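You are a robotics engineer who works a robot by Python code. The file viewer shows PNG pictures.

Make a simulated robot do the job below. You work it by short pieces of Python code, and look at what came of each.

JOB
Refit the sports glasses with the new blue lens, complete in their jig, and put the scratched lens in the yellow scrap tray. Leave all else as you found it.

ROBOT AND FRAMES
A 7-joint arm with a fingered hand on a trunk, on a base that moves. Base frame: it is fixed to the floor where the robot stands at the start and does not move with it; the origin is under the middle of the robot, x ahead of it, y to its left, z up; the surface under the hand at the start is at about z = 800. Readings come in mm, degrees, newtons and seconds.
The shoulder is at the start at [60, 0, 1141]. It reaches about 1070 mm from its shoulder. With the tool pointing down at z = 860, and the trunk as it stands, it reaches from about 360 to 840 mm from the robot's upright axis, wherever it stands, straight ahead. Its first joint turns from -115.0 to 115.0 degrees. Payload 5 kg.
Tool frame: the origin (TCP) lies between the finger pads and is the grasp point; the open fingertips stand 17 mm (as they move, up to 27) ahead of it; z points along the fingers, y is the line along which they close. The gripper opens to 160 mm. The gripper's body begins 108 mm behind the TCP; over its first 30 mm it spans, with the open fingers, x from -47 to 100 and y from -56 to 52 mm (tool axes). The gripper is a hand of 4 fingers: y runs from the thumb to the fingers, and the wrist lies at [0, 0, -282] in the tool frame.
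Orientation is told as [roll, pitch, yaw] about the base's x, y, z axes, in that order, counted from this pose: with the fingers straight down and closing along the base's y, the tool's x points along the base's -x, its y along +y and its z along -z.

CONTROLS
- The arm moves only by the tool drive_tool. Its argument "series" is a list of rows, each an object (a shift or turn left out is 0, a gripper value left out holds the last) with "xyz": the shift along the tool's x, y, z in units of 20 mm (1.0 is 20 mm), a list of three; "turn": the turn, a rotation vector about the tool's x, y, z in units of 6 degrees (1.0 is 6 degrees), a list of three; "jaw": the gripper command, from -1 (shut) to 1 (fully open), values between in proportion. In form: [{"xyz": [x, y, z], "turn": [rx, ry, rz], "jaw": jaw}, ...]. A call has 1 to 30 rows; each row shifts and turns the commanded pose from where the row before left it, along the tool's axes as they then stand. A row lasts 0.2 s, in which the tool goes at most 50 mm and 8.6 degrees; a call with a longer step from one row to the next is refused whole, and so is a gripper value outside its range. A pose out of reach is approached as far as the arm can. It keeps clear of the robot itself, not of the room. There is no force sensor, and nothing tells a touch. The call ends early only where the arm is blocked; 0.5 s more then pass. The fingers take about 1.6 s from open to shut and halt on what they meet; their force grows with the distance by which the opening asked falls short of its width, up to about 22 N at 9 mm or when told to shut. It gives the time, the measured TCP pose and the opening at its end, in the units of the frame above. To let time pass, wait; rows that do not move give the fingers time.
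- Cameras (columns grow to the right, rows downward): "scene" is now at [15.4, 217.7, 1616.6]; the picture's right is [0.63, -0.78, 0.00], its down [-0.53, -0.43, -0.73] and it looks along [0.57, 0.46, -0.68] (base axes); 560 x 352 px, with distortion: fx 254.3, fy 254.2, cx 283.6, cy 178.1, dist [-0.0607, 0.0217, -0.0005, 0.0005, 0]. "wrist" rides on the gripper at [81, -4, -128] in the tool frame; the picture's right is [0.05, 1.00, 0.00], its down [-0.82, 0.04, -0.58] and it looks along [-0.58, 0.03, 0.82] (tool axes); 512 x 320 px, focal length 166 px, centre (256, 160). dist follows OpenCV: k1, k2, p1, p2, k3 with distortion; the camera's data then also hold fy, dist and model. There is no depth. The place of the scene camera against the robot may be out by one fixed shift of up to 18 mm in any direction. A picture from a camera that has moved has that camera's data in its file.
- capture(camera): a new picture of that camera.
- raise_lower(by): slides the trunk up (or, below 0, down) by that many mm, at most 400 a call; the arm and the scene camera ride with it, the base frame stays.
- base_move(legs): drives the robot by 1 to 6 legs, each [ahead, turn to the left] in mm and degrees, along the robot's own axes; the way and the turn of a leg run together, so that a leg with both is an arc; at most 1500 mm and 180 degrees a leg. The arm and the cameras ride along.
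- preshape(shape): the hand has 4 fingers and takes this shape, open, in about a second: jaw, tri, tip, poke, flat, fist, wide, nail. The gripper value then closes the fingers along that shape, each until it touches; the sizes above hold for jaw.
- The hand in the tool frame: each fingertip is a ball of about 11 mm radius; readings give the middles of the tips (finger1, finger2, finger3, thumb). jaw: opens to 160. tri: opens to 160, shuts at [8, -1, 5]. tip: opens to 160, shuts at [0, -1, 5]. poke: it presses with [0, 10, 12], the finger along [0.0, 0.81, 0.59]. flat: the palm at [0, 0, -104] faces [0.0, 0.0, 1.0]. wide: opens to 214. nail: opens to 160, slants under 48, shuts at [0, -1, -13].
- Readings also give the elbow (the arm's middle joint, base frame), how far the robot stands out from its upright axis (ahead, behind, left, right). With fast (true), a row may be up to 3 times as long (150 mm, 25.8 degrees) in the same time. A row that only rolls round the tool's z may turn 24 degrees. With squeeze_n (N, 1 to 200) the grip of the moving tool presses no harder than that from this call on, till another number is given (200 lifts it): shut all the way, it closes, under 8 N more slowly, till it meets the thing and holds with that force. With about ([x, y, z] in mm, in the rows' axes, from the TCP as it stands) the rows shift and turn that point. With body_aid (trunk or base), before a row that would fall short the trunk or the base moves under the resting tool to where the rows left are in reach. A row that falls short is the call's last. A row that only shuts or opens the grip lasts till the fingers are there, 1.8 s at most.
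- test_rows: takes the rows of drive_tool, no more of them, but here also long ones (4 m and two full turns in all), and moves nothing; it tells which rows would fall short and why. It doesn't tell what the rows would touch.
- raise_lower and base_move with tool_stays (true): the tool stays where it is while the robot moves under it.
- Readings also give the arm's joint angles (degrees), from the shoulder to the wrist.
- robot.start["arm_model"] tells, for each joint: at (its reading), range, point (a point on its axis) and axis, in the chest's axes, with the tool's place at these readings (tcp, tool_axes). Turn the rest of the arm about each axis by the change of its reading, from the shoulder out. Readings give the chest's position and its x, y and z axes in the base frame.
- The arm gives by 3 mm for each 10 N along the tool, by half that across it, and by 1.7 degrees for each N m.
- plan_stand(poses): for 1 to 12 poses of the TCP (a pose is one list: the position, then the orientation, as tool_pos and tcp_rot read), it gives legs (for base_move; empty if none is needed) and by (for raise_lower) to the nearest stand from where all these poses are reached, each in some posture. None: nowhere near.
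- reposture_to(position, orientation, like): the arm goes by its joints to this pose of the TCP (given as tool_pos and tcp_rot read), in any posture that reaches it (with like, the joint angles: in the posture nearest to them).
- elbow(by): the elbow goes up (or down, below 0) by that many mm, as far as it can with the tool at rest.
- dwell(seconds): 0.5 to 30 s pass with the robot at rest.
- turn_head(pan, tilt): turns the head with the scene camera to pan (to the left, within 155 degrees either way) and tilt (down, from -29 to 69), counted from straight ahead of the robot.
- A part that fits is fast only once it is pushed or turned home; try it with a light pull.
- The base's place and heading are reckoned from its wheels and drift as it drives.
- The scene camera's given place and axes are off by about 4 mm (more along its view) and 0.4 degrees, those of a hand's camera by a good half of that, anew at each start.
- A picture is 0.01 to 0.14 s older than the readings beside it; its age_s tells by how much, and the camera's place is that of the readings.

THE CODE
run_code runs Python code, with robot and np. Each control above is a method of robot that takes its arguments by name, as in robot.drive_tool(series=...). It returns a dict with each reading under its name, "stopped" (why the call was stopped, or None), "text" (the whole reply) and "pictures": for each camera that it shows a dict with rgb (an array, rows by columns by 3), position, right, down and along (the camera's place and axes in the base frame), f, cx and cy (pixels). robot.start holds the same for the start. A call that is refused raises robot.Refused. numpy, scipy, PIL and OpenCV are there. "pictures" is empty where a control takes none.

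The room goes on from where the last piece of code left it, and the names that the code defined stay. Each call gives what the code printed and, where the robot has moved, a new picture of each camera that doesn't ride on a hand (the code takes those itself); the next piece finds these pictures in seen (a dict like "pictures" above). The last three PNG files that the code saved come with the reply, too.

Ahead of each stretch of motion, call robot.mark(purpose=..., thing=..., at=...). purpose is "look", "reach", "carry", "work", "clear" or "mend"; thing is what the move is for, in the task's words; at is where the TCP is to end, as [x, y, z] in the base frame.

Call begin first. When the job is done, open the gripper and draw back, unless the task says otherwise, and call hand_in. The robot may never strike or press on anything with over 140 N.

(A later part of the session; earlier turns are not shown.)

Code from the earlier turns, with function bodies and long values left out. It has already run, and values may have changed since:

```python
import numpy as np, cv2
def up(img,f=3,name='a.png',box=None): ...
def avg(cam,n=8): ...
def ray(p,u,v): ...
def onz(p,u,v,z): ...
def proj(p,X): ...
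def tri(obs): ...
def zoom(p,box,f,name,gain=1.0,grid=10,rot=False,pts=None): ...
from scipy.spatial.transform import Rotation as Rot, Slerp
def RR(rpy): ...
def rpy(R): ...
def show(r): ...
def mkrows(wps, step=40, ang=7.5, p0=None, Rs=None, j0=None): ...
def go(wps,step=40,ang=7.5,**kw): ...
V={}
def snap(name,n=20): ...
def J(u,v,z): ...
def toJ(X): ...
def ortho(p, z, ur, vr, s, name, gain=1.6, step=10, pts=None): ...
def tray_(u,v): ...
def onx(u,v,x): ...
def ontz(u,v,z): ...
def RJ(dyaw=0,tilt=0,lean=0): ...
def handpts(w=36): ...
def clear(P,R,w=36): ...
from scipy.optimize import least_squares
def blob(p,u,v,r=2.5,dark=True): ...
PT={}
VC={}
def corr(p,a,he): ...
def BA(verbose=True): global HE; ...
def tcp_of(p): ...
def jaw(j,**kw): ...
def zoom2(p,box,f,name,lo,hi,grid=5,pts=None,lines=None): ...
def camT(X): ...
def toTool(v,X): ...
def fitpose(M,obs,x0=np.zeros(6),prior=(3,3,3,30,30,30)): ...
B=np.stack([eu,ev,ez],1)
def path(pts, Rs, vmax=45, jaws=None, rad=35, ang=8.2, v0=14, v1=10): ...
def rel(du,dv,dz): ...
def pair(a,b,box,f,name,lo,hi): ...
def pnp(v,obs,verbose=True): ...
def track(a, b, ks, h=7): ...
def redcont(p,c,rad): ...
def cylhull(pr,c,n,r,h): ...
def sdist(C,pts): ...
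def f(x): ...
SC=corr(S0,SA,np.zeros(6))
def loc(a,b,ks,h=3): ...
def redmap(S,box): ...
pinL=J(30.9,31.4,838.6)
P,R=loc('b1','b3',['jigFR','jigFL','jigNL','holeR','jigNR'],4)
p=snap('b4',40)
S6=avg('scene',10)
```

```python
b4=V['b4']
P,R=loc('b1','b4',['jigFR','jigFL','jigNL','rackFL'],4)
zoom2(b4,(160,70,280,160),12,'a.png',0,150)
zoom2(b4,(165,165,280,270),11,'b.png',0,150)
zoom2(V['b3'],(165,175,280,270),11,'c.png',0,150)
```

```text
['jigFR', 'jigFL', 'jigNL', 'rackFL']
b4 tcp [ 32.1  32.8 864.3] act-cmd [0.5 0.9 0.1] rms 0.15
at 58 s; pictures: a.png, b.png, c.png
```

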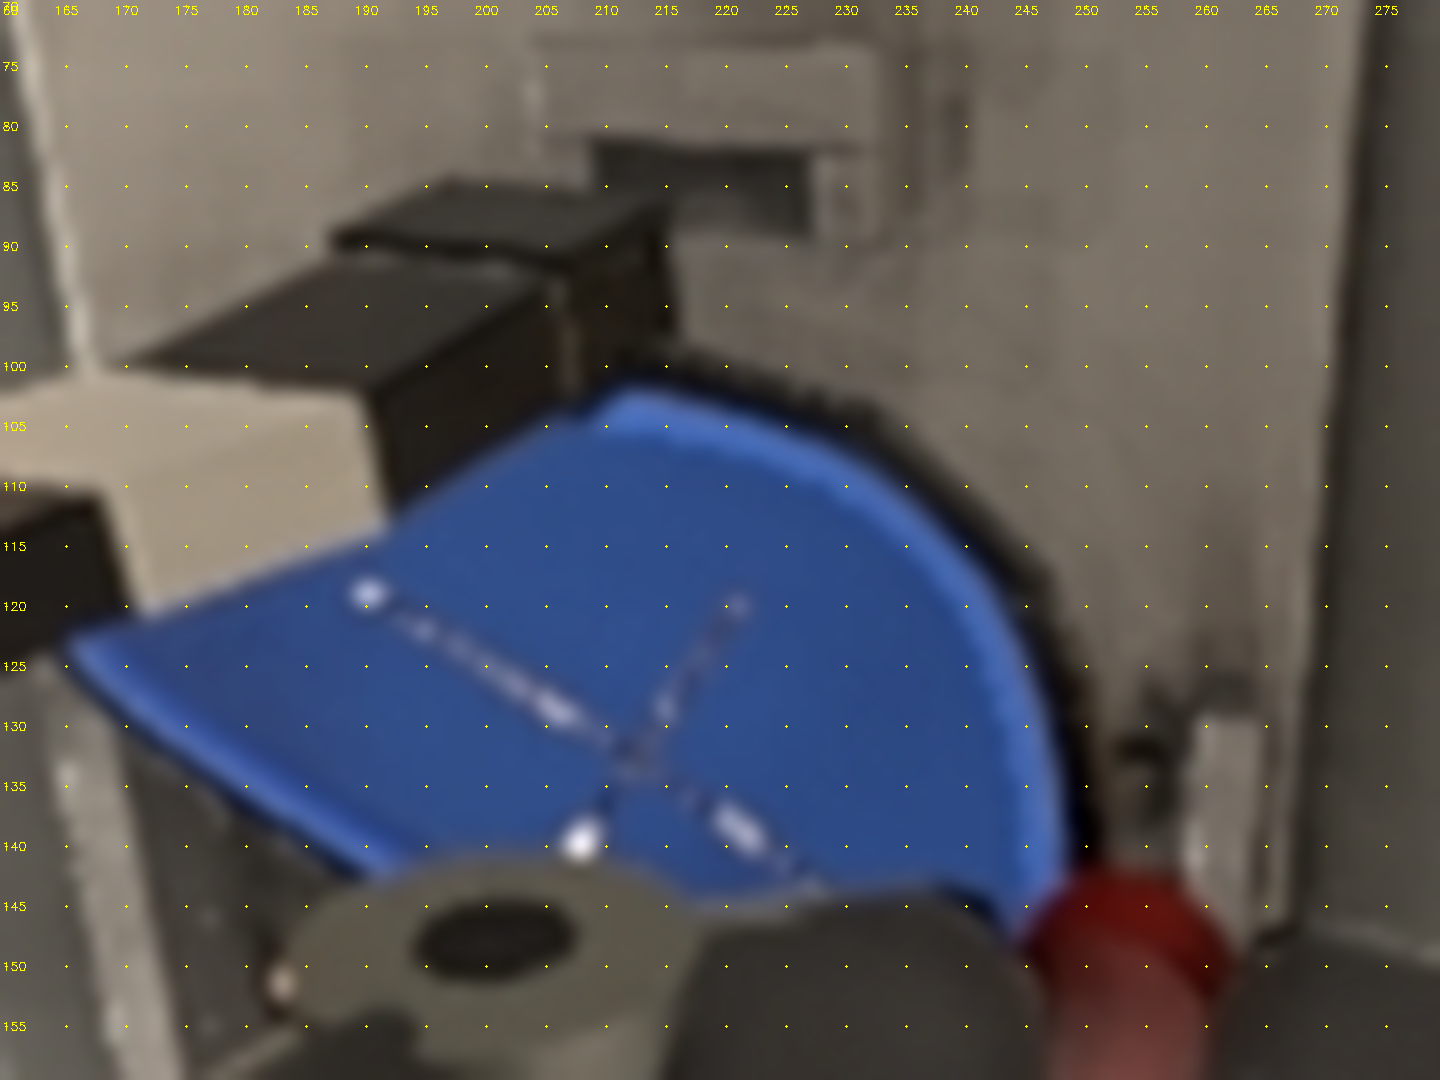

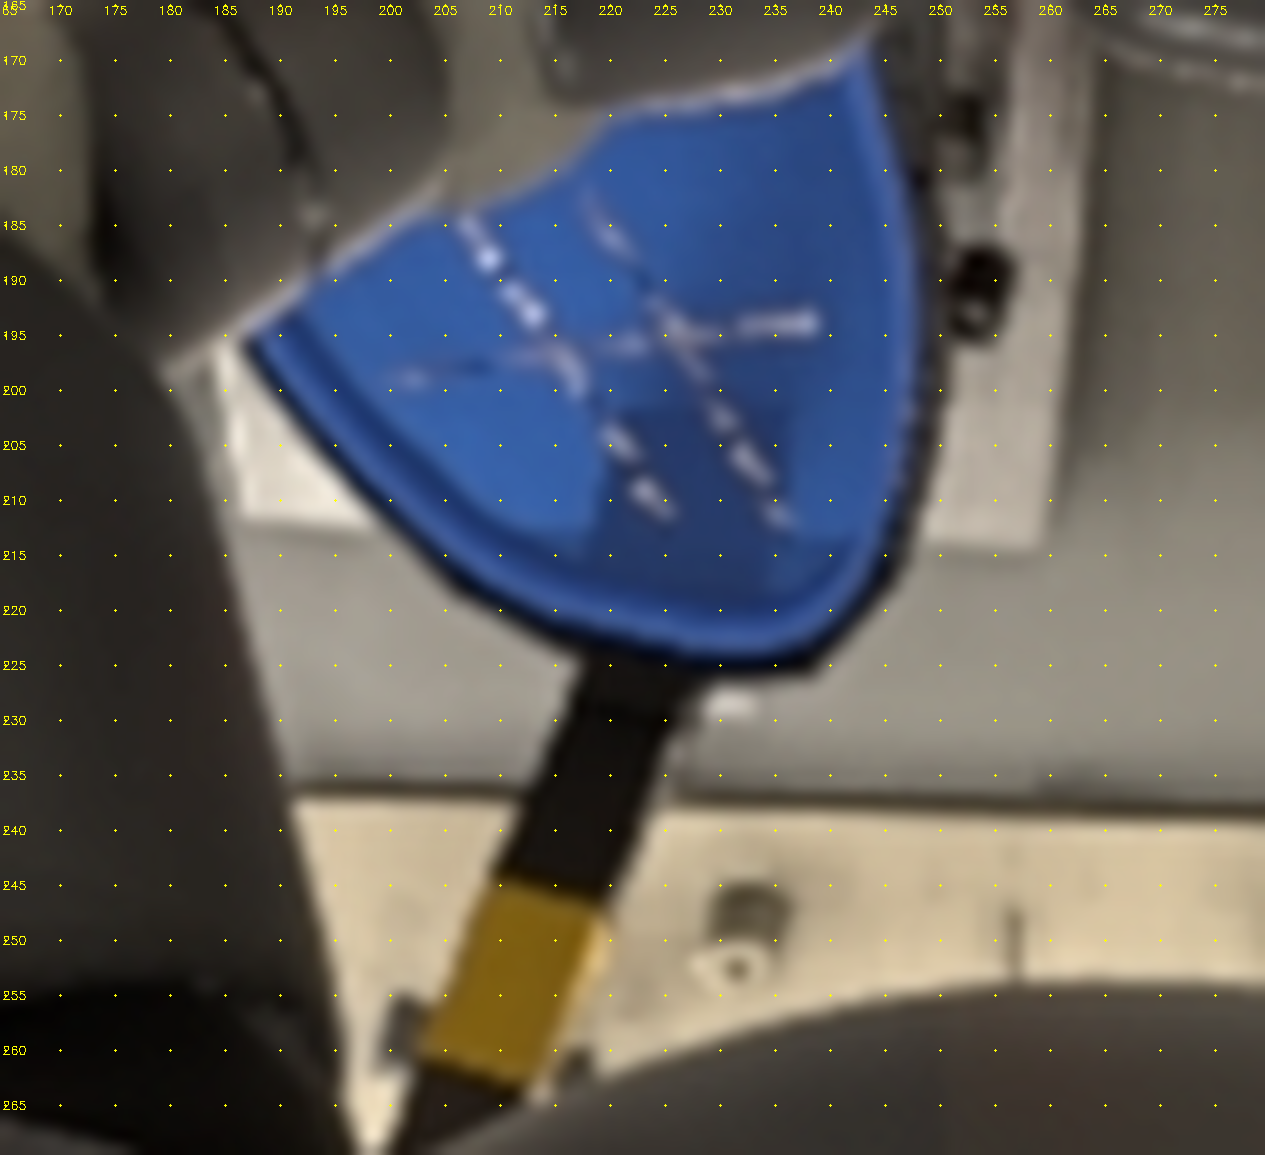

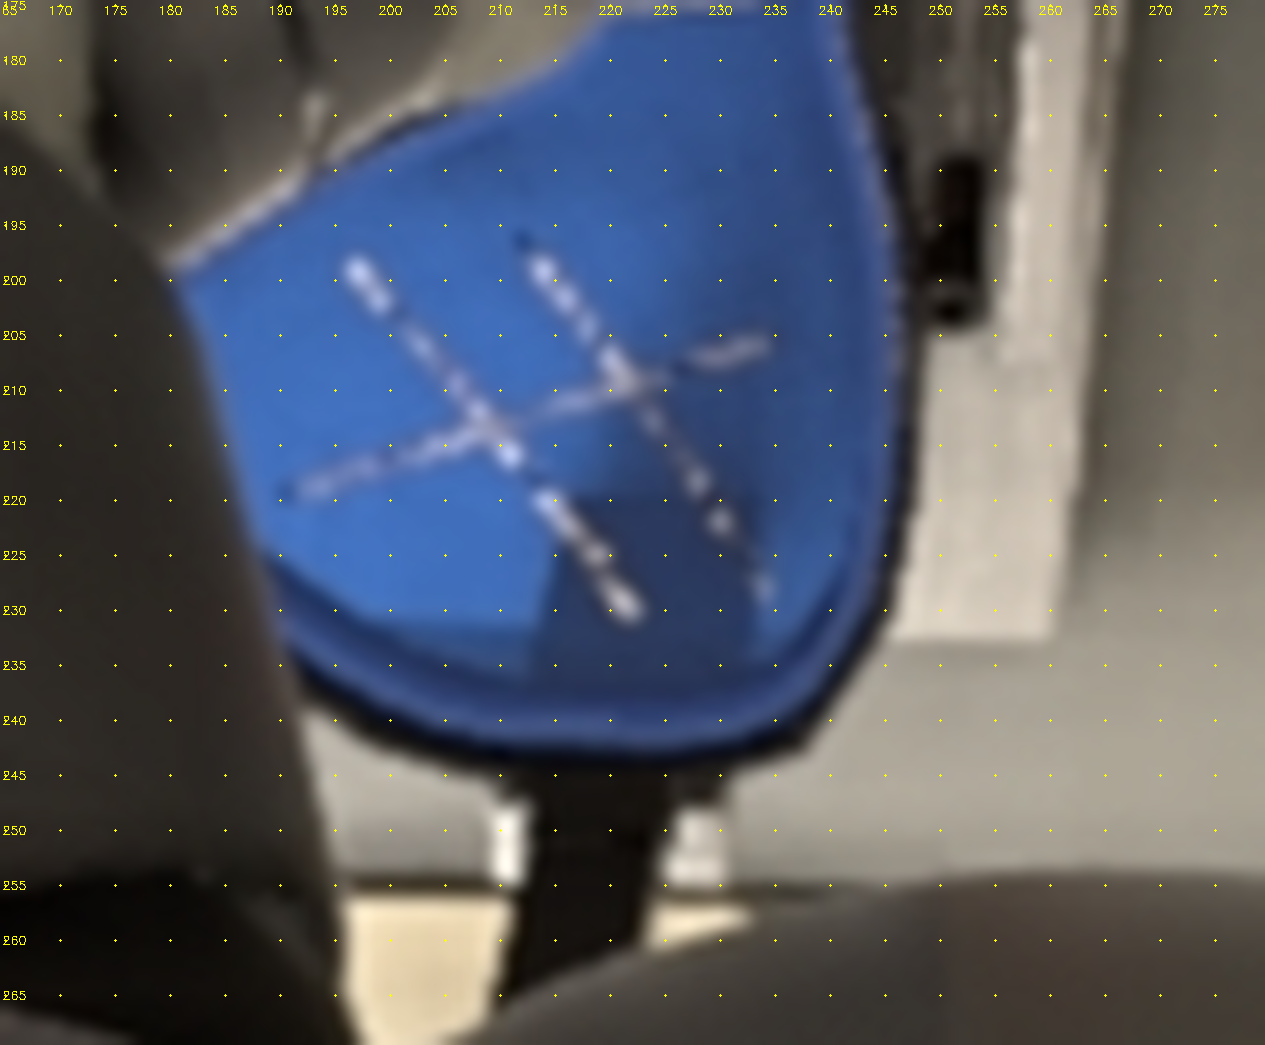

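```python
def onlens(p,u,v,dz=0):
    z=832
    for i in range(12):
        X=onz(p,u,v,z); uu=toJ(X)[0]-0.8; z=0.5*z+0.5*(826+dz+ (160-np.sqrt(160**2-uu**2)))
    return X
GL={'crossL':PT['crossL'],'sLa':PT['sLa'],'sLd':PT['sLd'],'holeR':J(-29.3,31.2,830.7),'pinL':J(30.9,31.4,838.6),'topR':PT['topR'],'topL':J(82.5,-1.8,985.2),'boss':PT['boss']}
for k,px in dict(x1=(209.3,213.7),x2=(222,209.2),e1=(222.5,231),e2=(234.8,229.5),e3=(234.7,205.6),e4=(190.5,219.5)).items(): GL[k]=onlens(VC['b3'],*px); print(k,toJ(GL[k]).round(1))
ow={'crossL':(212.5,132.8),'sLa':(189.5,118.5),'sLd':(221.5,119.3),'holeR':(253,193.2),'pinL':(251.8,155.3),'x1':(215.3,196.6),'x2':(226.2,195.1),'e1':(225.5,211.5),'e2':(236.2,212.6),'e3':(239,193.8),'e4':(199.3,199.2)}
osn={'topR':(375,268.9),'holeR':(346.8,261.5),'boss':(333.3,270.3)}
CG=J(30.9,31.4,834)
def TG(x,X): return (np.atleast_2d(X)-CG)@Rot.from_rotvec(B@np.radians(x[3:])).as_matrix().T+CG+B@x[:3]
def fitG(v,ow,osn,x0,sc=None):
    sc=SC if sc is None else sc
    def f(x):
        r_=[((proj(VC[v],TG(x,np.array([GL[k] for k in ow])))-np.array(list(ow.values())))/0.5).ravel()]
        if osn: r_.append(((proj(sc,TG(x,np.array([GL[k] for k in osn])))-np.array(list(osn.values())))/0.5).ravel())
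        return np.concatenate(r_)
    s=least_squares(f,x0,loss='soft_l1'); print('glasses',s.x.round(1),'res',(s.fun*.5).round(1)); return s.x
xg=fitG('b4',ow,osn,np.array([0,0,33,-15,0,0.]))
for k,X in dict(hingeL=J(83,-2,840),hingeR=J(-81.4,-2,840),lobeL=J(46,-57,826),lobeR=J(-44,-57,826),bossLb=J(30.9,31.4,822),bossRb=J(-29.3,31.2,822),nose=J(.8,-12,819),topL=GL['topL'],topR=GL['topR']).items(): print(k,toJ(X).round(1),'->',toJ(TG(xg,X)[0]).round(1))
# pocket
for px in((208.7,81.3),(227.3,82.2),(227.5,89.3),(232,73.3),(204,72.7)): print([toJ(onz(VC['b4'],*px,z)).round(1) for z in(845,855)])
print(tri([(VC['b4'],227.3,82.2),(VC['n2'],303,40)]))
print('pocket corner',toJ(tri([(VC['b4'],204,72.7),(VC['n2'],270.8,23),(VC['n1'],255.7,31),(VC['b1'],198.7,72.8)])[0]))
```

```text
x1 [-45.9 -14.2 833. ]
x2 [-40.2  -0.3 831.3]
e1 [-64.7   0.7 840. ]
e2 [-62.8  14.5 839.2]
e3 [-35.4  13.6 830.1]
e4 [-53.2 -34.9 835.4]
glasses [  1.7  -0.9  33.7 -12.6  10.3  -0.1] res [ 0.1 -0.  -0.  -0.4  0.2  0.4 -1.1  0.2 -0.3 -0.3 -0.1 -0.1 -0.1 -0.4  0.4  1.4  0.3  1.1 -1.6 -0.2  0.4 -0.7  1.6 -0.2  0.2  0.2  0.1 -0.8]
hingeL [ 83.  -2. 840.] -> [ 83.5  -4.3 875.5]
hingeR [-81.4  -2.  840. ] -> [-78.3  -1.4 846.2]
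lobeL [ 46. -57. 826.] -> [ 50.8 -54.3 843.6]
lobeR [-44. -57. 826.] -> [-37.8 -52.7 827.5]
bossLb [ 30.9  31.4 822. ] -> [ 34.7  33.1 856.2]
bossRb [-29.3  31.2 822. ] -> [-24.5  34.  845.4]
nose [  0.8 -12.  819. ] -> [  6.6  -8.  838.5]
topL [ 82.5  -1.8 985.2] -> [  57.2  -35.6 1014.8]
topR [-81.   -1.8 985.2] -> [-103.6  -32.8  985.7]
[array([ 86.6,  -9.8, 845. ]), array([ 87.3,  -7.4, 855. ])]
[array([ 86.8,   6. , 845. ]), array([ 87.4,   7.5, 855. ])]
[array([ 81.2,   6. , 845. ]), array([ 82.1,   7.5, 855. ])]
[array([ 93.8,  10.1, 845. ]), array([ 94. ,  11.3, 855. ])]
[array([ 93. , -13.2, 845. ]), array([ 93.2, -10.5, 855. ])]
(array([416.11725637, 430.31654441, 854.82602387]), [0.2, 0.2])
pocket corner [ 93.10903817 -12.65432764 847.82789266]
at 58 s; pictures: none, as the robot has not moved
```

```python
robot.mark(purpose='mend',thing='sports glasses',at=rel(0,0,-34).round().tolist())
r=go([(rel(0,0,-22),None,None,4)])
p=snap('b5',30); S6=avg('scene',10)
P,R=loc('b1','b5',['jigFR','jigFL','jigNL','rackFL'],4)
zoom2(p,(150,60,290,160),10,'a.png',0,150)
zoom2(p,(165,165,280,270),11,'b.png',0,150)
zoom(S6,(285,200,400,315),12,'c.png',1.5)
```

```text
t 59.4 pos [452.5, 382.0, 843.5] rot [0.0, 7.0, -77.9] w 9.5 stop None | cmd [451.8 380.6 842.3] [ -0.   7. -78.]
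  tips [[30.1, 100.7, 2.8], [-0.5, 14.5, -12.1], [-30.4, 95.6, 5.3], [-0.1, -19.9, -13.9]] q [-30.5, 38.9, 13.1, 106.7, -13.1, 37.0, 21.9] chest [0.8, -0.8, 1141.9]
std 2.725201742587209
b5 cam [434.4 444.1 979.8] in tool [  80.6   -4.7 -127.4]
std 0.7278242742640028
['jigFR', 'jigFL', 'jigNL', 'rackFL']
b5 tcp [ 32.2  32.7 843.4] act-cmd [0.6 0.8 1.1] rms 0.13
at 59 s; pictures: scene, a.png, b.png, c.png
```

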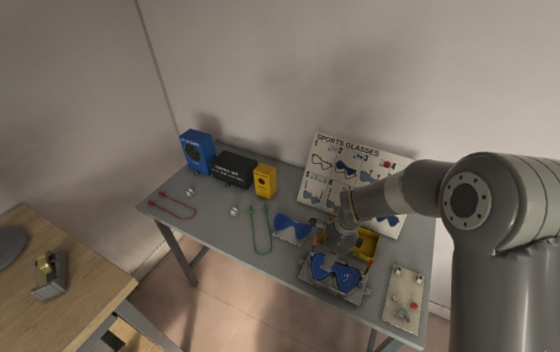

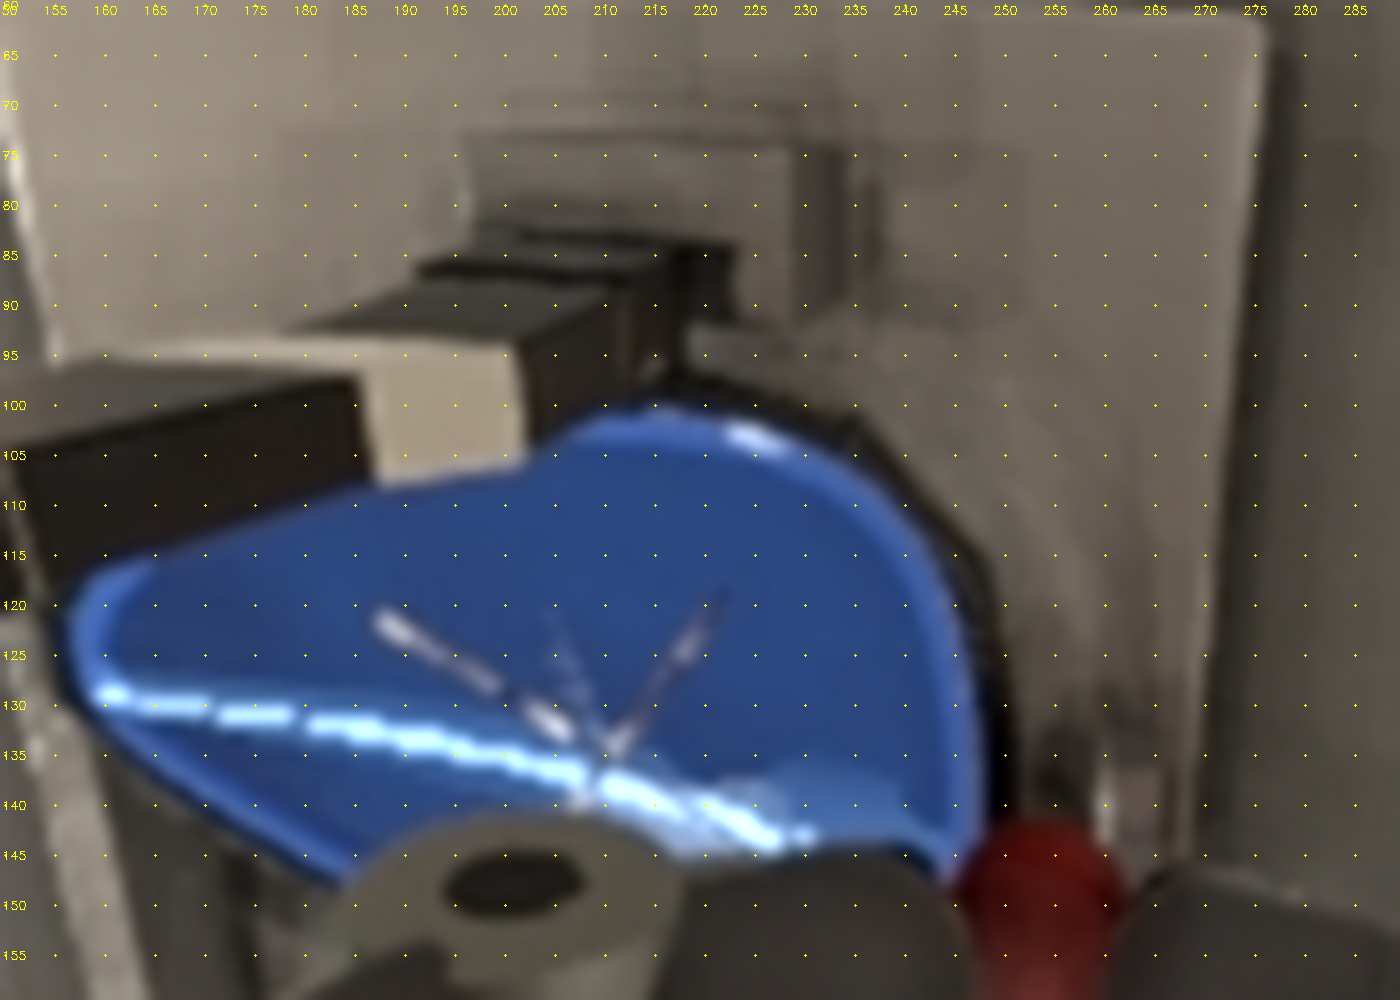

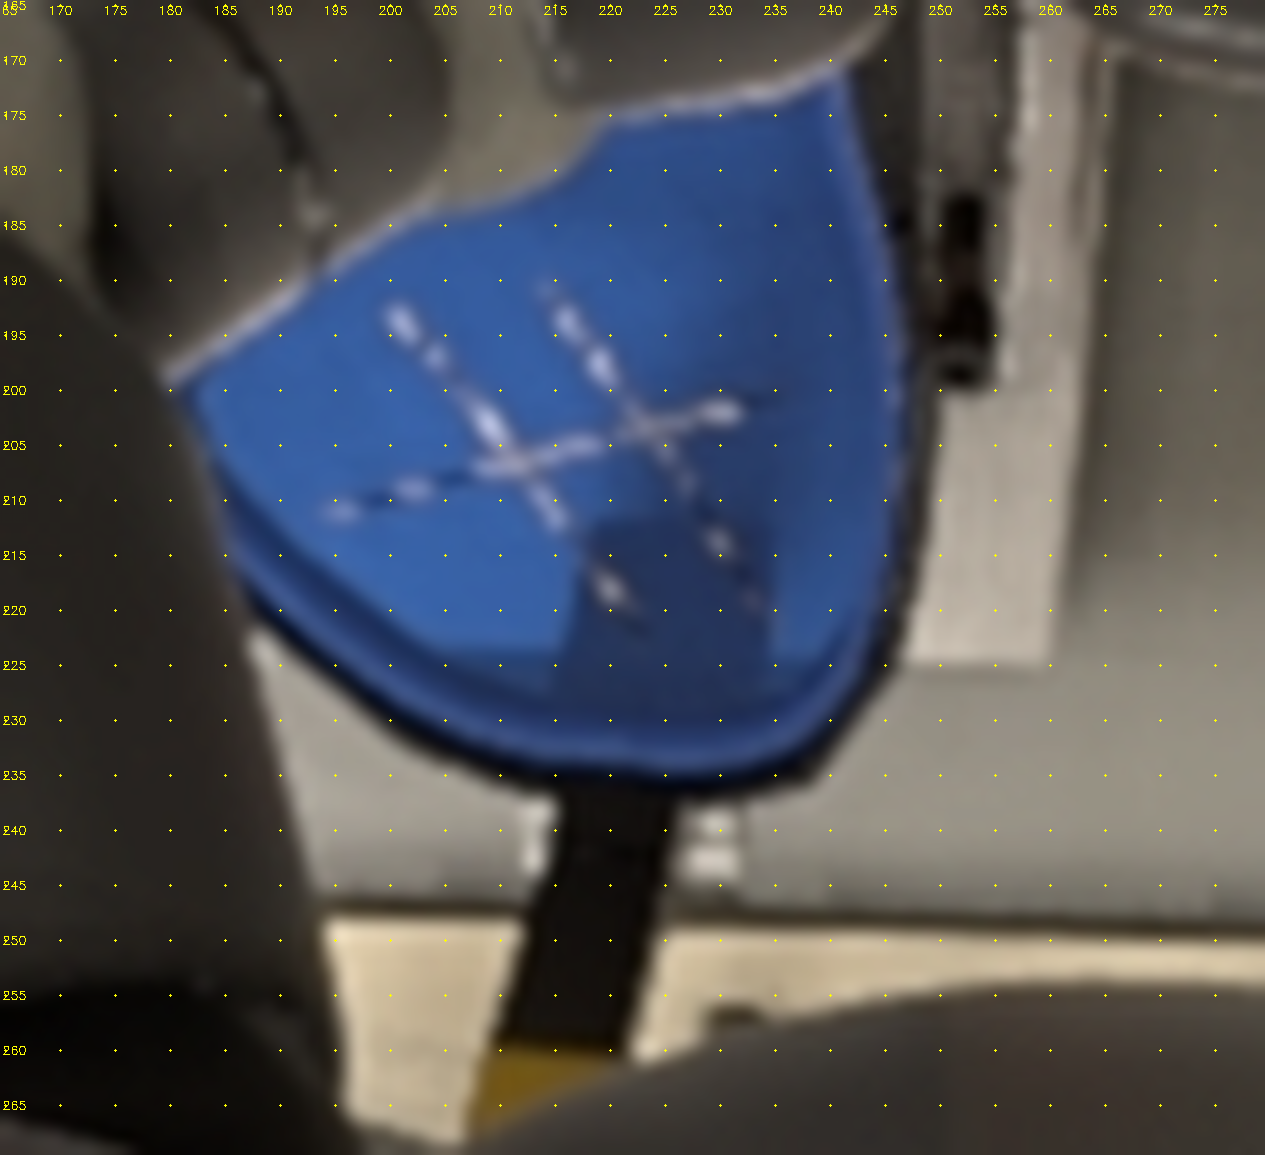

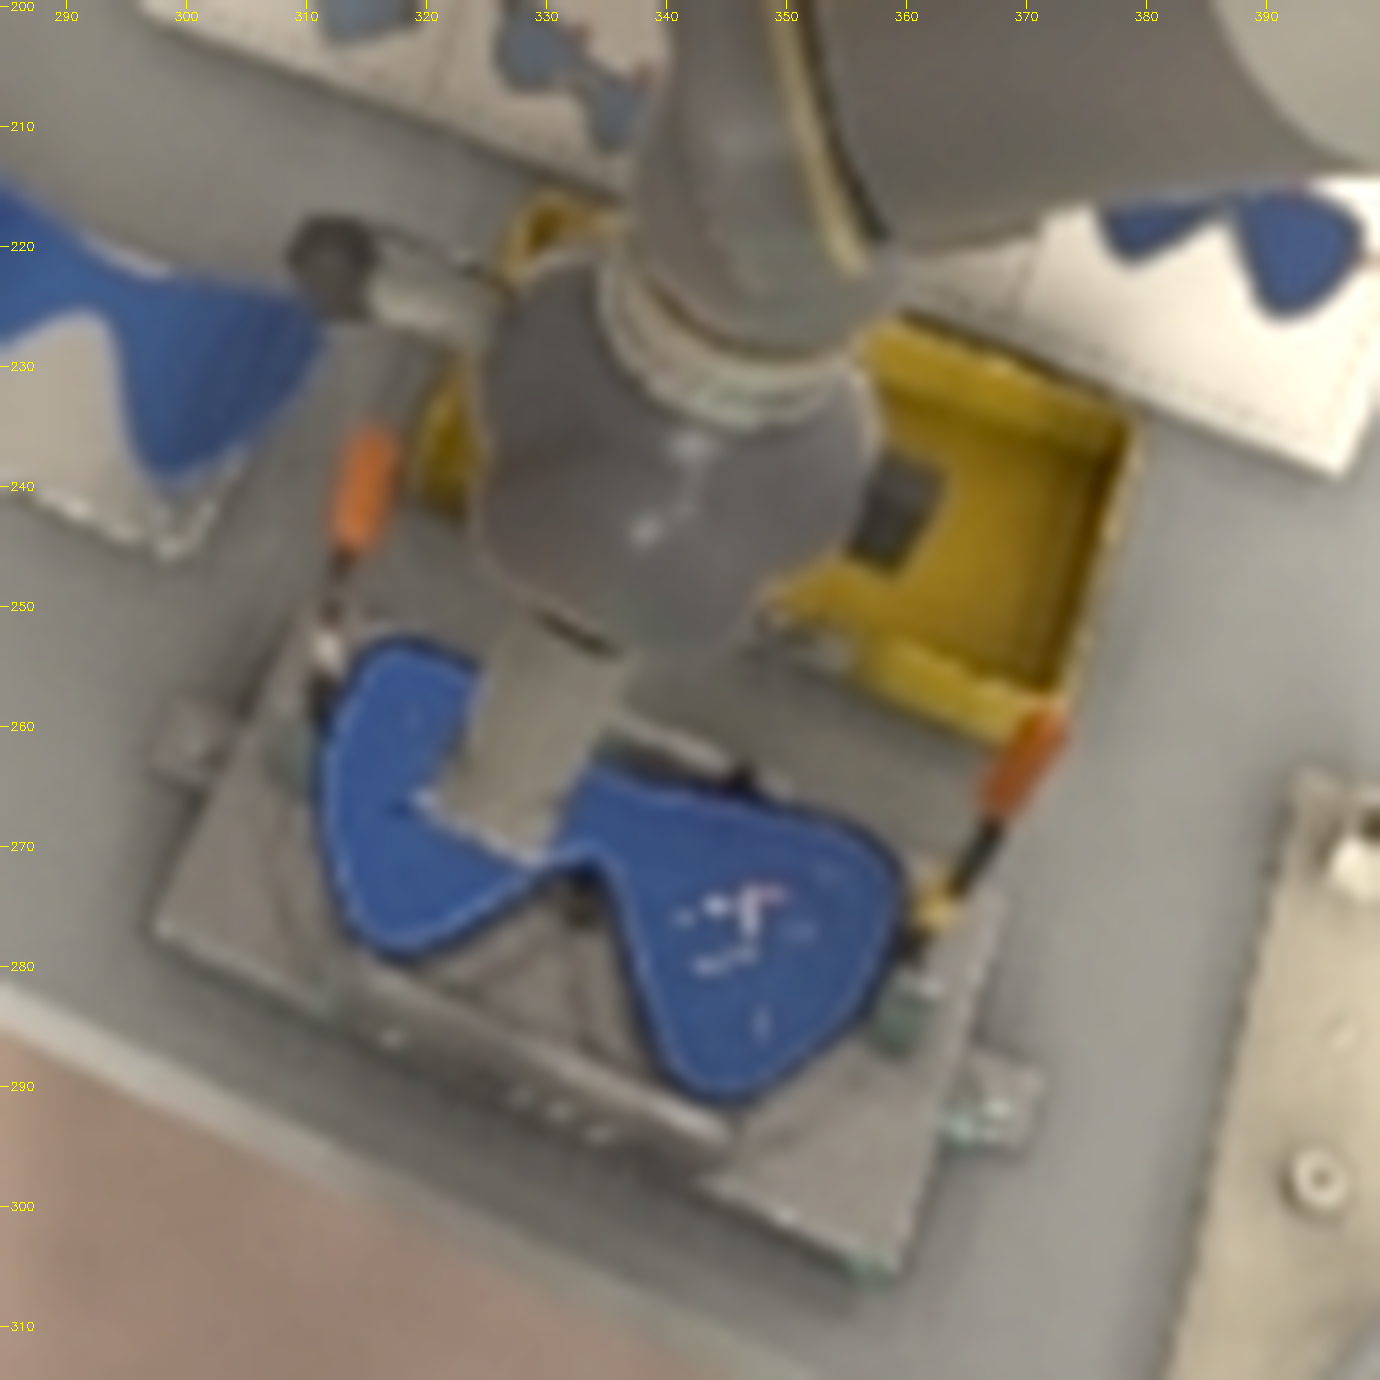

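```python
ow={'crossL':(210.5,135),'sLa':(187.3,121.3),'sLd':(222,118.8),'holeR':(251.9,198.3),'pinL':(252.3,154.7),'x1':(211.5,206.6),'x2':(223.3,203.6),'e1':(223,222),'e4':(193.8,211.3)}
xg=fitG('b5',ow,{'topR':(372,260),'holeR':(346.3,264.5),'topL':(316,236.3)},np.array([0,0,12,-5,4,0.]))
for k,X in dict(hingeL=J(83,-2,840),hingeR=J(-81.4,-2,840),lobeL=J(46,-57,826),lobeR=J(-44,-57,826),pinL=GL['pinL'],topL=GL['topL'],topR=GL['topR']).items(): print(k,toJ(X).round(1),'->',toJ(TG(xg,X)[0]).round(1))
print(proj(SC,[GL['topL'],GL['topR']]))
zoom2(V['b5'],(180,65,245,115),20,'a.png',0,90)
zoom2(V['b1'],(180,65,245,115),20,'b.png',0,90)
```

```text
glasses [ 1.6 -1.1 11.9 -5.   2.8  0.5] res [ 0.3  0.1  0.  -1.  -0.1  0.4 -1.   0.1 -0.3 -0.5 -0.1  0.2  0.  -0.3  0.5  1.9  0.2 -0.2  0.2  0.1  0.2 -0.3  0.2 -0.2]
hingeL [ 83.  -2. 840.] -> [ 84.   -4.1 851.6]
hingeR [-81.4  -2.  840. ] -> [-80.2  -2.3 843.5]
lobeL [ 46. -57. 826.] -> [ 47.4 -57.3 831. ]
lobeR [-44. -57. 826.] -> [-42.5 -56.3 826.6]
pinL [ 30.9  31.4 838.6] -> [ 32.3  29.9 850.5]
topL [ 82.5  -1.8 985.2] -> [ 76.3 -16.4 996. ]
topR [-81.   -1.8 985.2] -> [-87.  -14.6 988. ]
[[315.7476384  233.69365244]
 [370.84842897 255.96462948]]
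at 59 s; pictures: a.png, b.png
```

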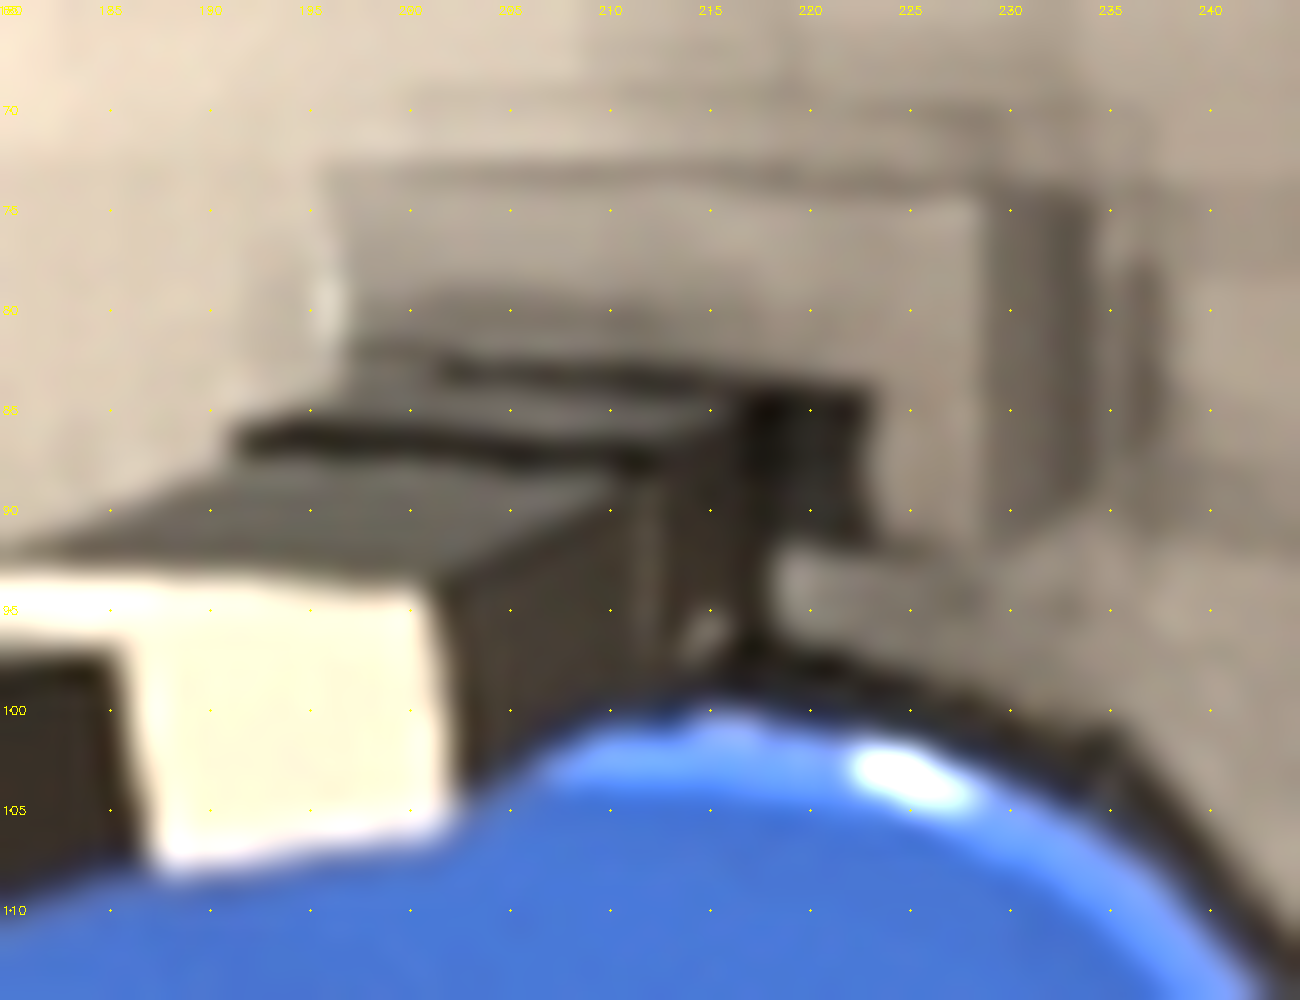

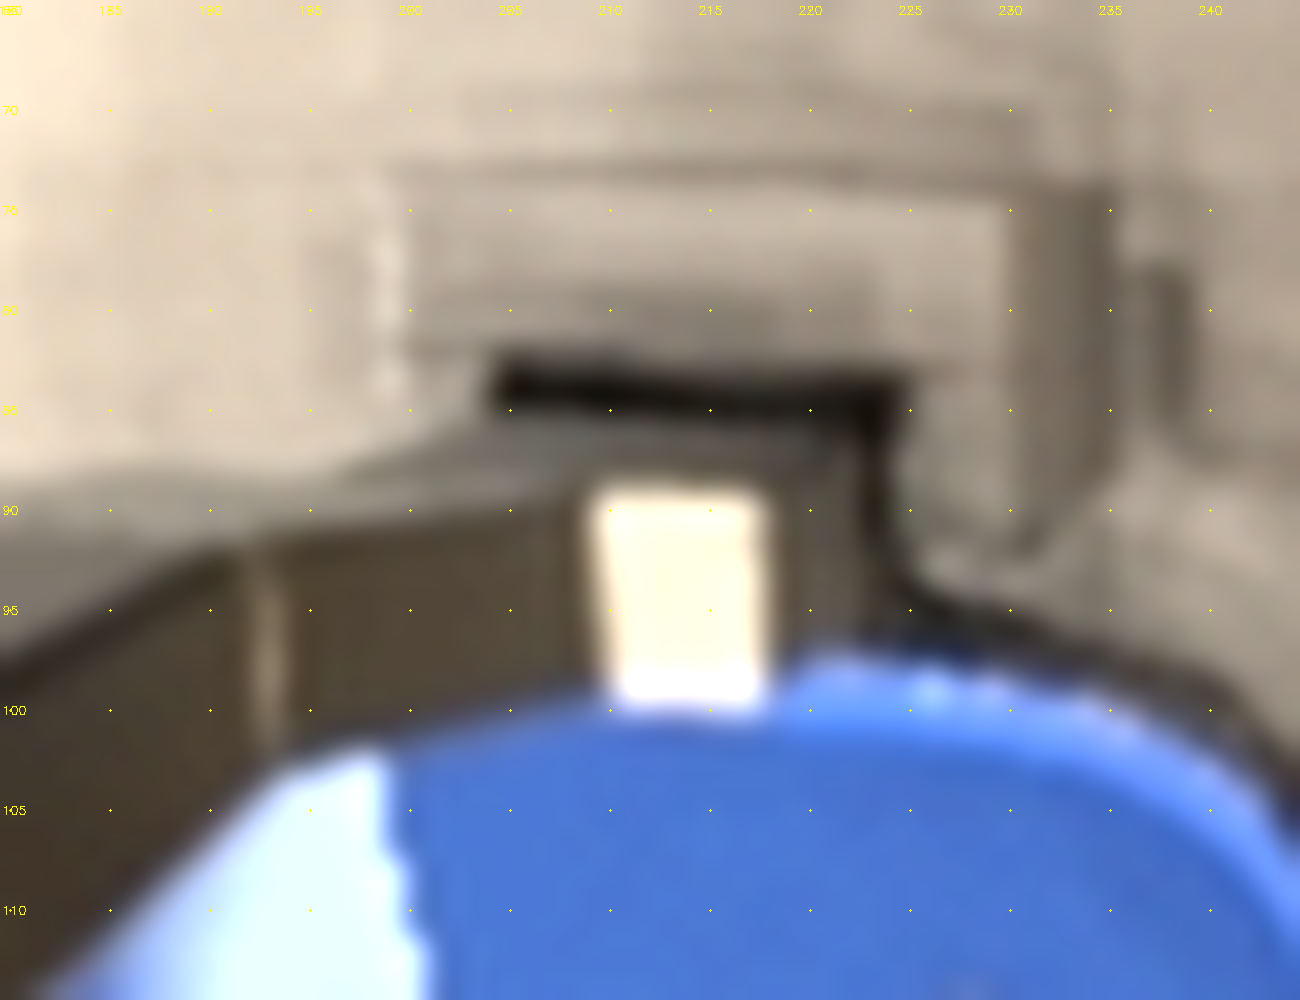

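```python
r=go([(rel(-1.7,2.1,0.5),None,None),(rel(-1.7,2.1,0.5),None,None),(rel(-1.7,2.1,-7),None,None,2.5)])
p=snap('b6',30); S6=avg('scene',10)
P,R=loc('b1','b6',['jigFR','jigFL','jigNL','rackFL'],4)
zoom2(p,(150,60,290,160),10,'a.png',0,120)
zoom2(p,(165,165,280,270),11,'b.png',0,150)
zoom(S6,(295,220,385,305),12,'c.png',1.5,pts=proj(SC,[GL['topL'],GL['topR']]))
```

```text
t 60.7 pos [454.4, 381.0, 840.6] rot [0.1, 7.0, -77.9] w 11.1 stop None | cmd [454.2 379.4 835.3] [ -0.   7. -78.]
  tips [[30.1, 100.7, 2.8], [-0.5, 14.5, -12.1], [-30.4, 95.6, 5.3], [-0.4, -20.4, -14.8]] q [-30.4, 39.4, 13.0, 106.2, -13.1, 36.7, 21.8] chest [-0.6, 0.3, 1143.1]
std 4.16084090924278
b6 cam [436.4 442.8 977.5] in tool [  80.4   -4.4 -128.1]
std 0.7284044643430202
['jigFR', 'jigFL', 'jigNL', 'rackFL']
b6 tcp [ 31.2  35.2 840.1] act-cmd [1.4 1.2 4.8] rms 0.1
at 61 s; pictures: scene, a.png, b.png, c.png
```

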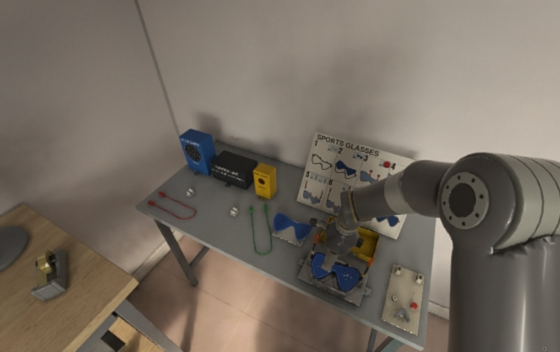

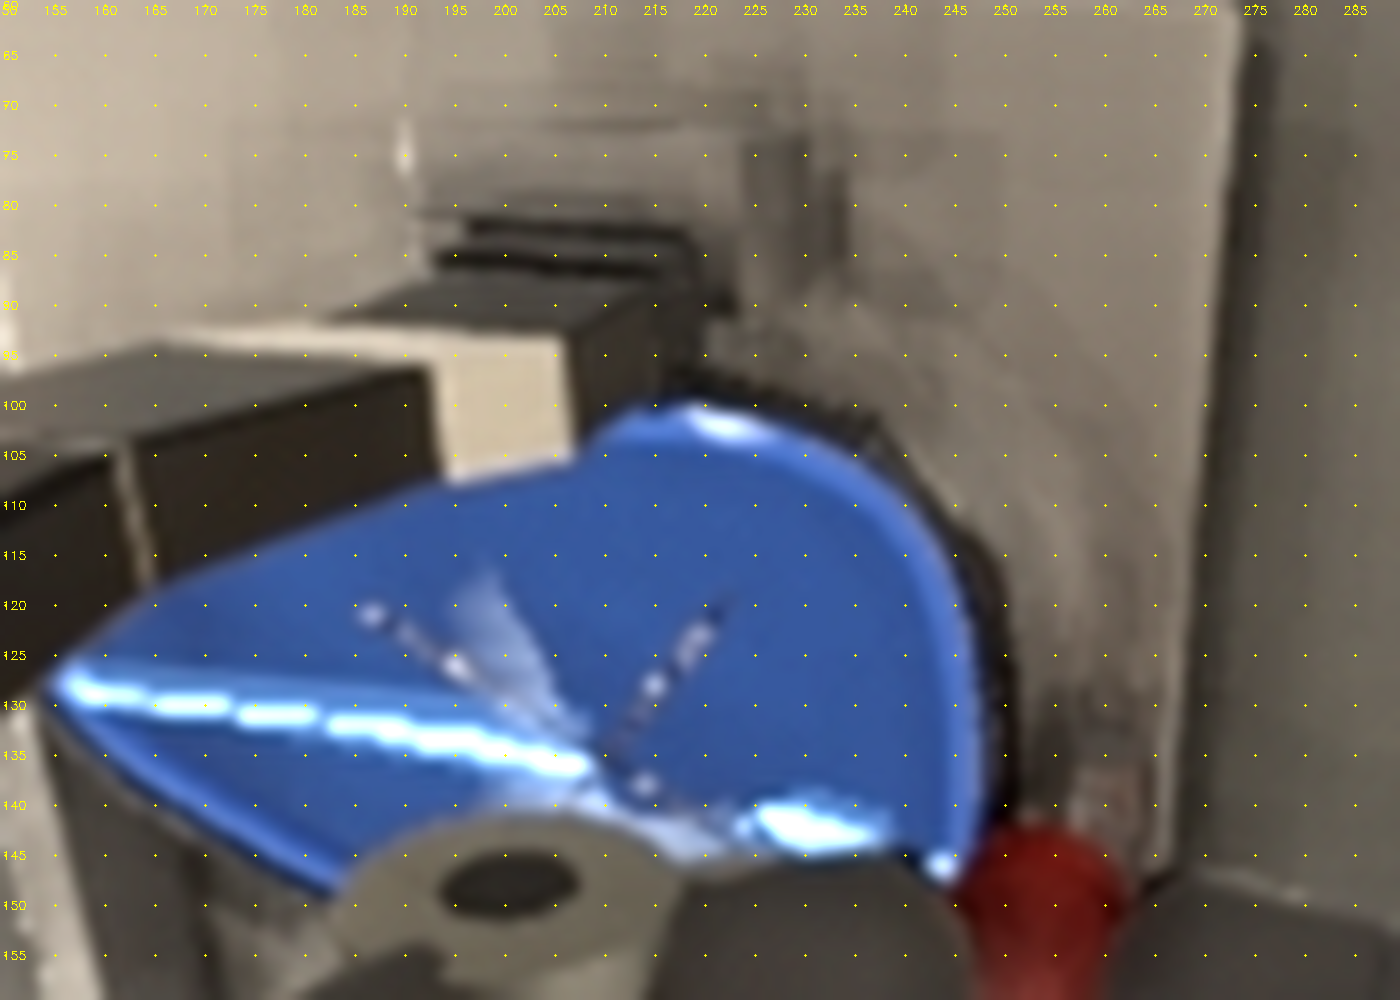

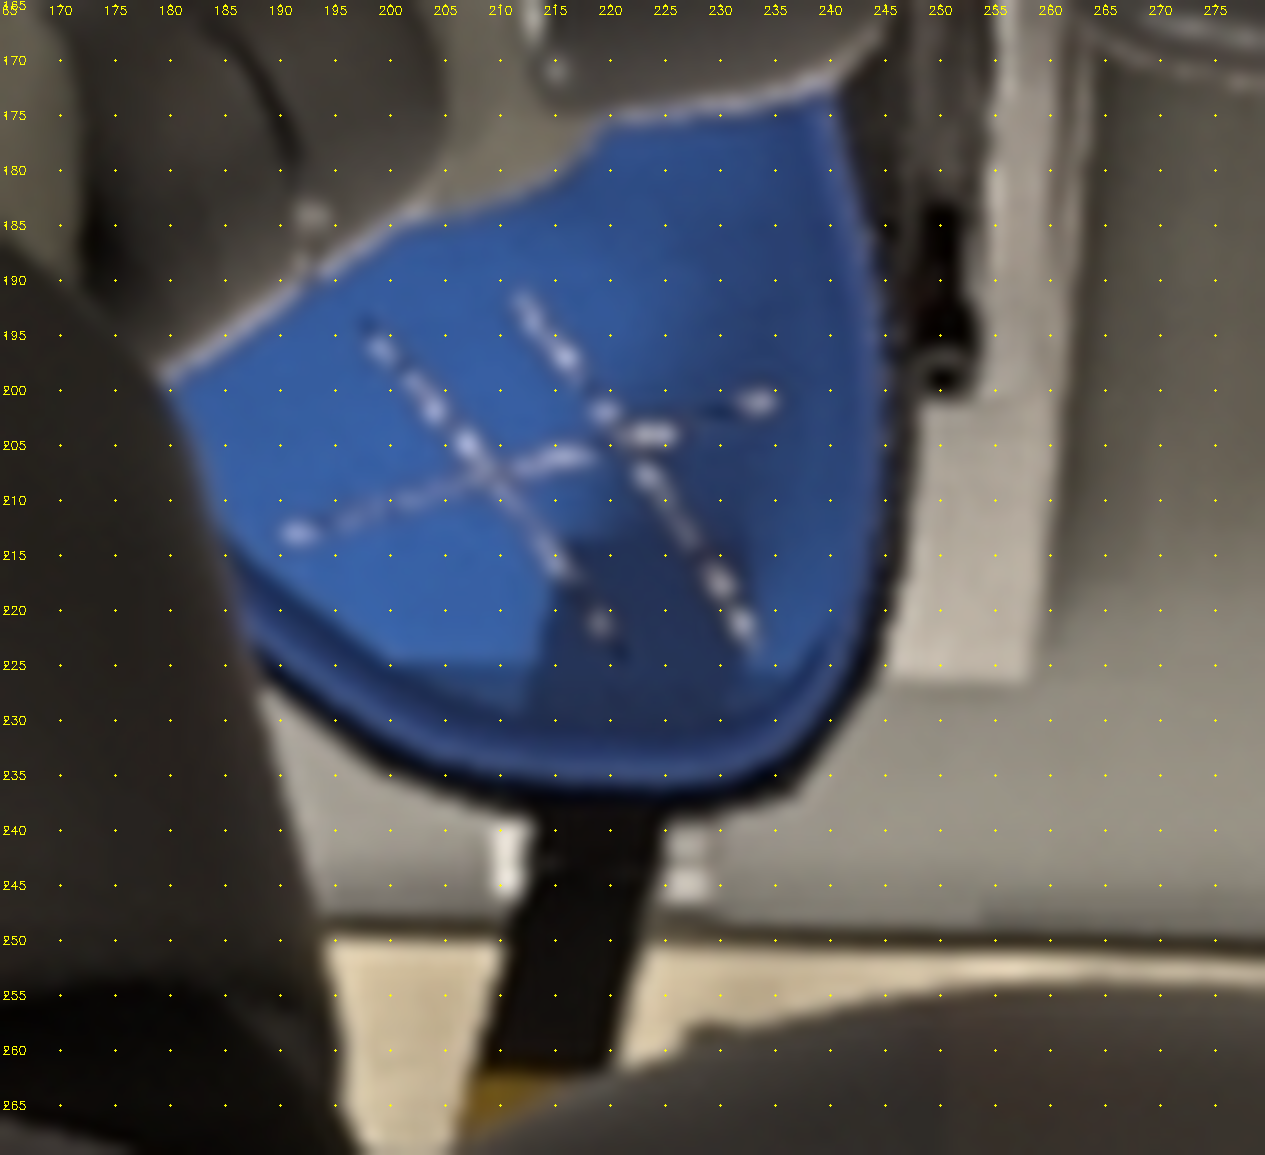

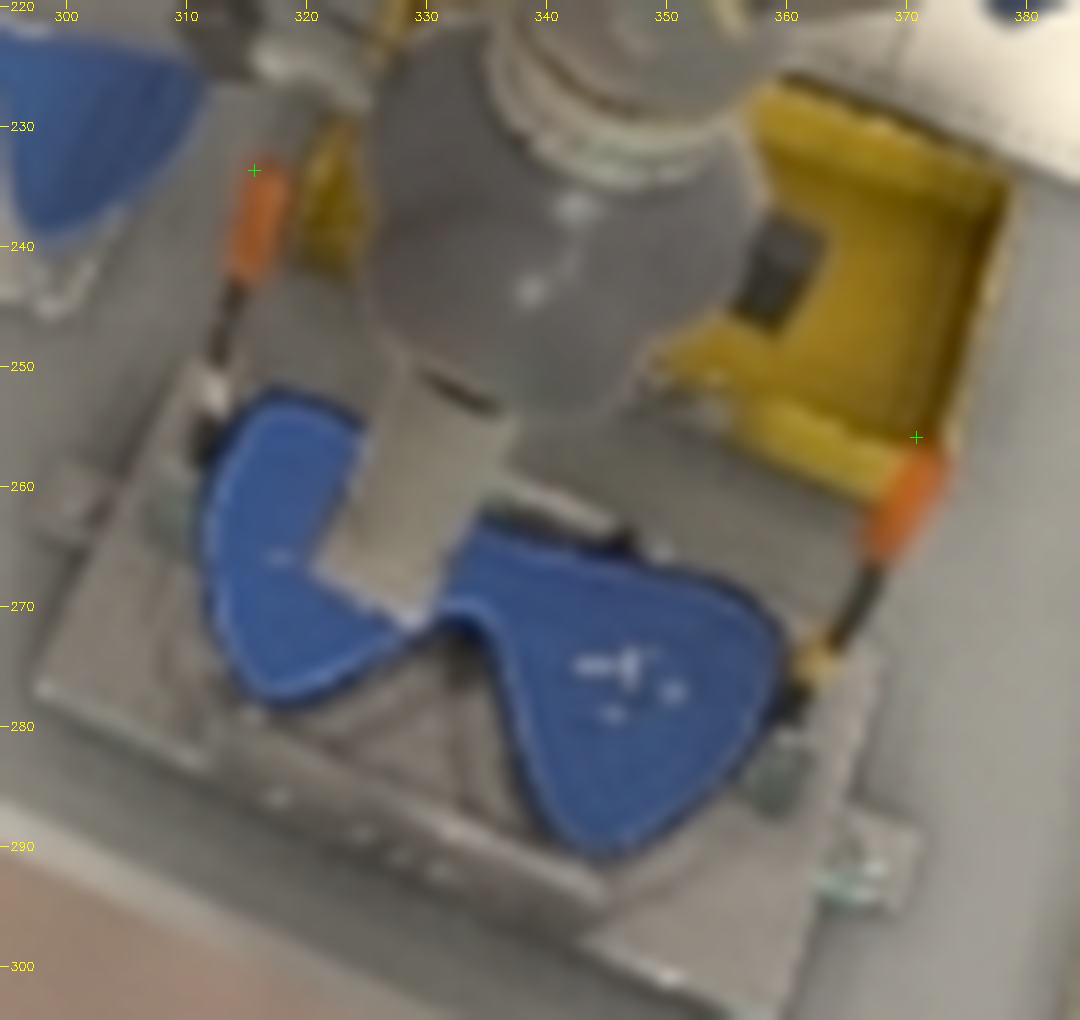

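```python
ow={'crossL':(210,135.3),'sLa':(186.3,120.7),'sLd':(222.8,119.2),'holeR':(250.1,198.9),'pinL':(252.6,154.9),'x1':(209.3,207.6),'x2':(221.3,204),'e1':(221,223.8),'e2':(233,223.5),'e4':(190.7,213.2)}
xg=fitG('b6',ow,{'topR':(372,257.7),'topL':(317,233.5)},np.array([0,0,12,-5,4,0.]))
for k,X in dict(hingeL=J(83,-2,840),hingeR=J(-81.4,-2,840),lobeL=J(46,-57,826),lobeR=J(-44,-57,826),pinL=GL['pinL']).items(): print(k,toJ(X).round(1),'->',toJ(TG(xg,X)[0]).round(1))
zoom2(V['b6'],(180,65,245,115),20,'a.png',0,80)
zoom2(V['b3'],(180,65,245,115),20,'b.png',0,90)
```

```text
glasses [ 0.4  1.3  8.4 -2.   2.6 -0.8] res [ 0.2 -0.   0.3 -0.5 -0.1  0.1 -0.7 -0.3 -0.3 -0.5 -0.4  0.4 -0.1  0.1  0.4  1.1  0.3  0.5  0.1 -0.4  0.7  0.4  0.5 -0. ]
hingeL [ 83.  -2. 840.] -> [ 83.6  -0.2 849.7]
hingeR [-81.4  -2.  840. ] -> [-80.6  -2.4 842.1]
lobeL [ 46. -57. 826.] -> [ 48.1 -55.1 832.1]
lobeR [-44. -57. 826.] -> [-41.8 -56.3 827.9]
pinL [ 30.9  31.4 838.6] -> [ 31.1  32.6 847. ]
at 61 s; pictures: a.png, b.png
```

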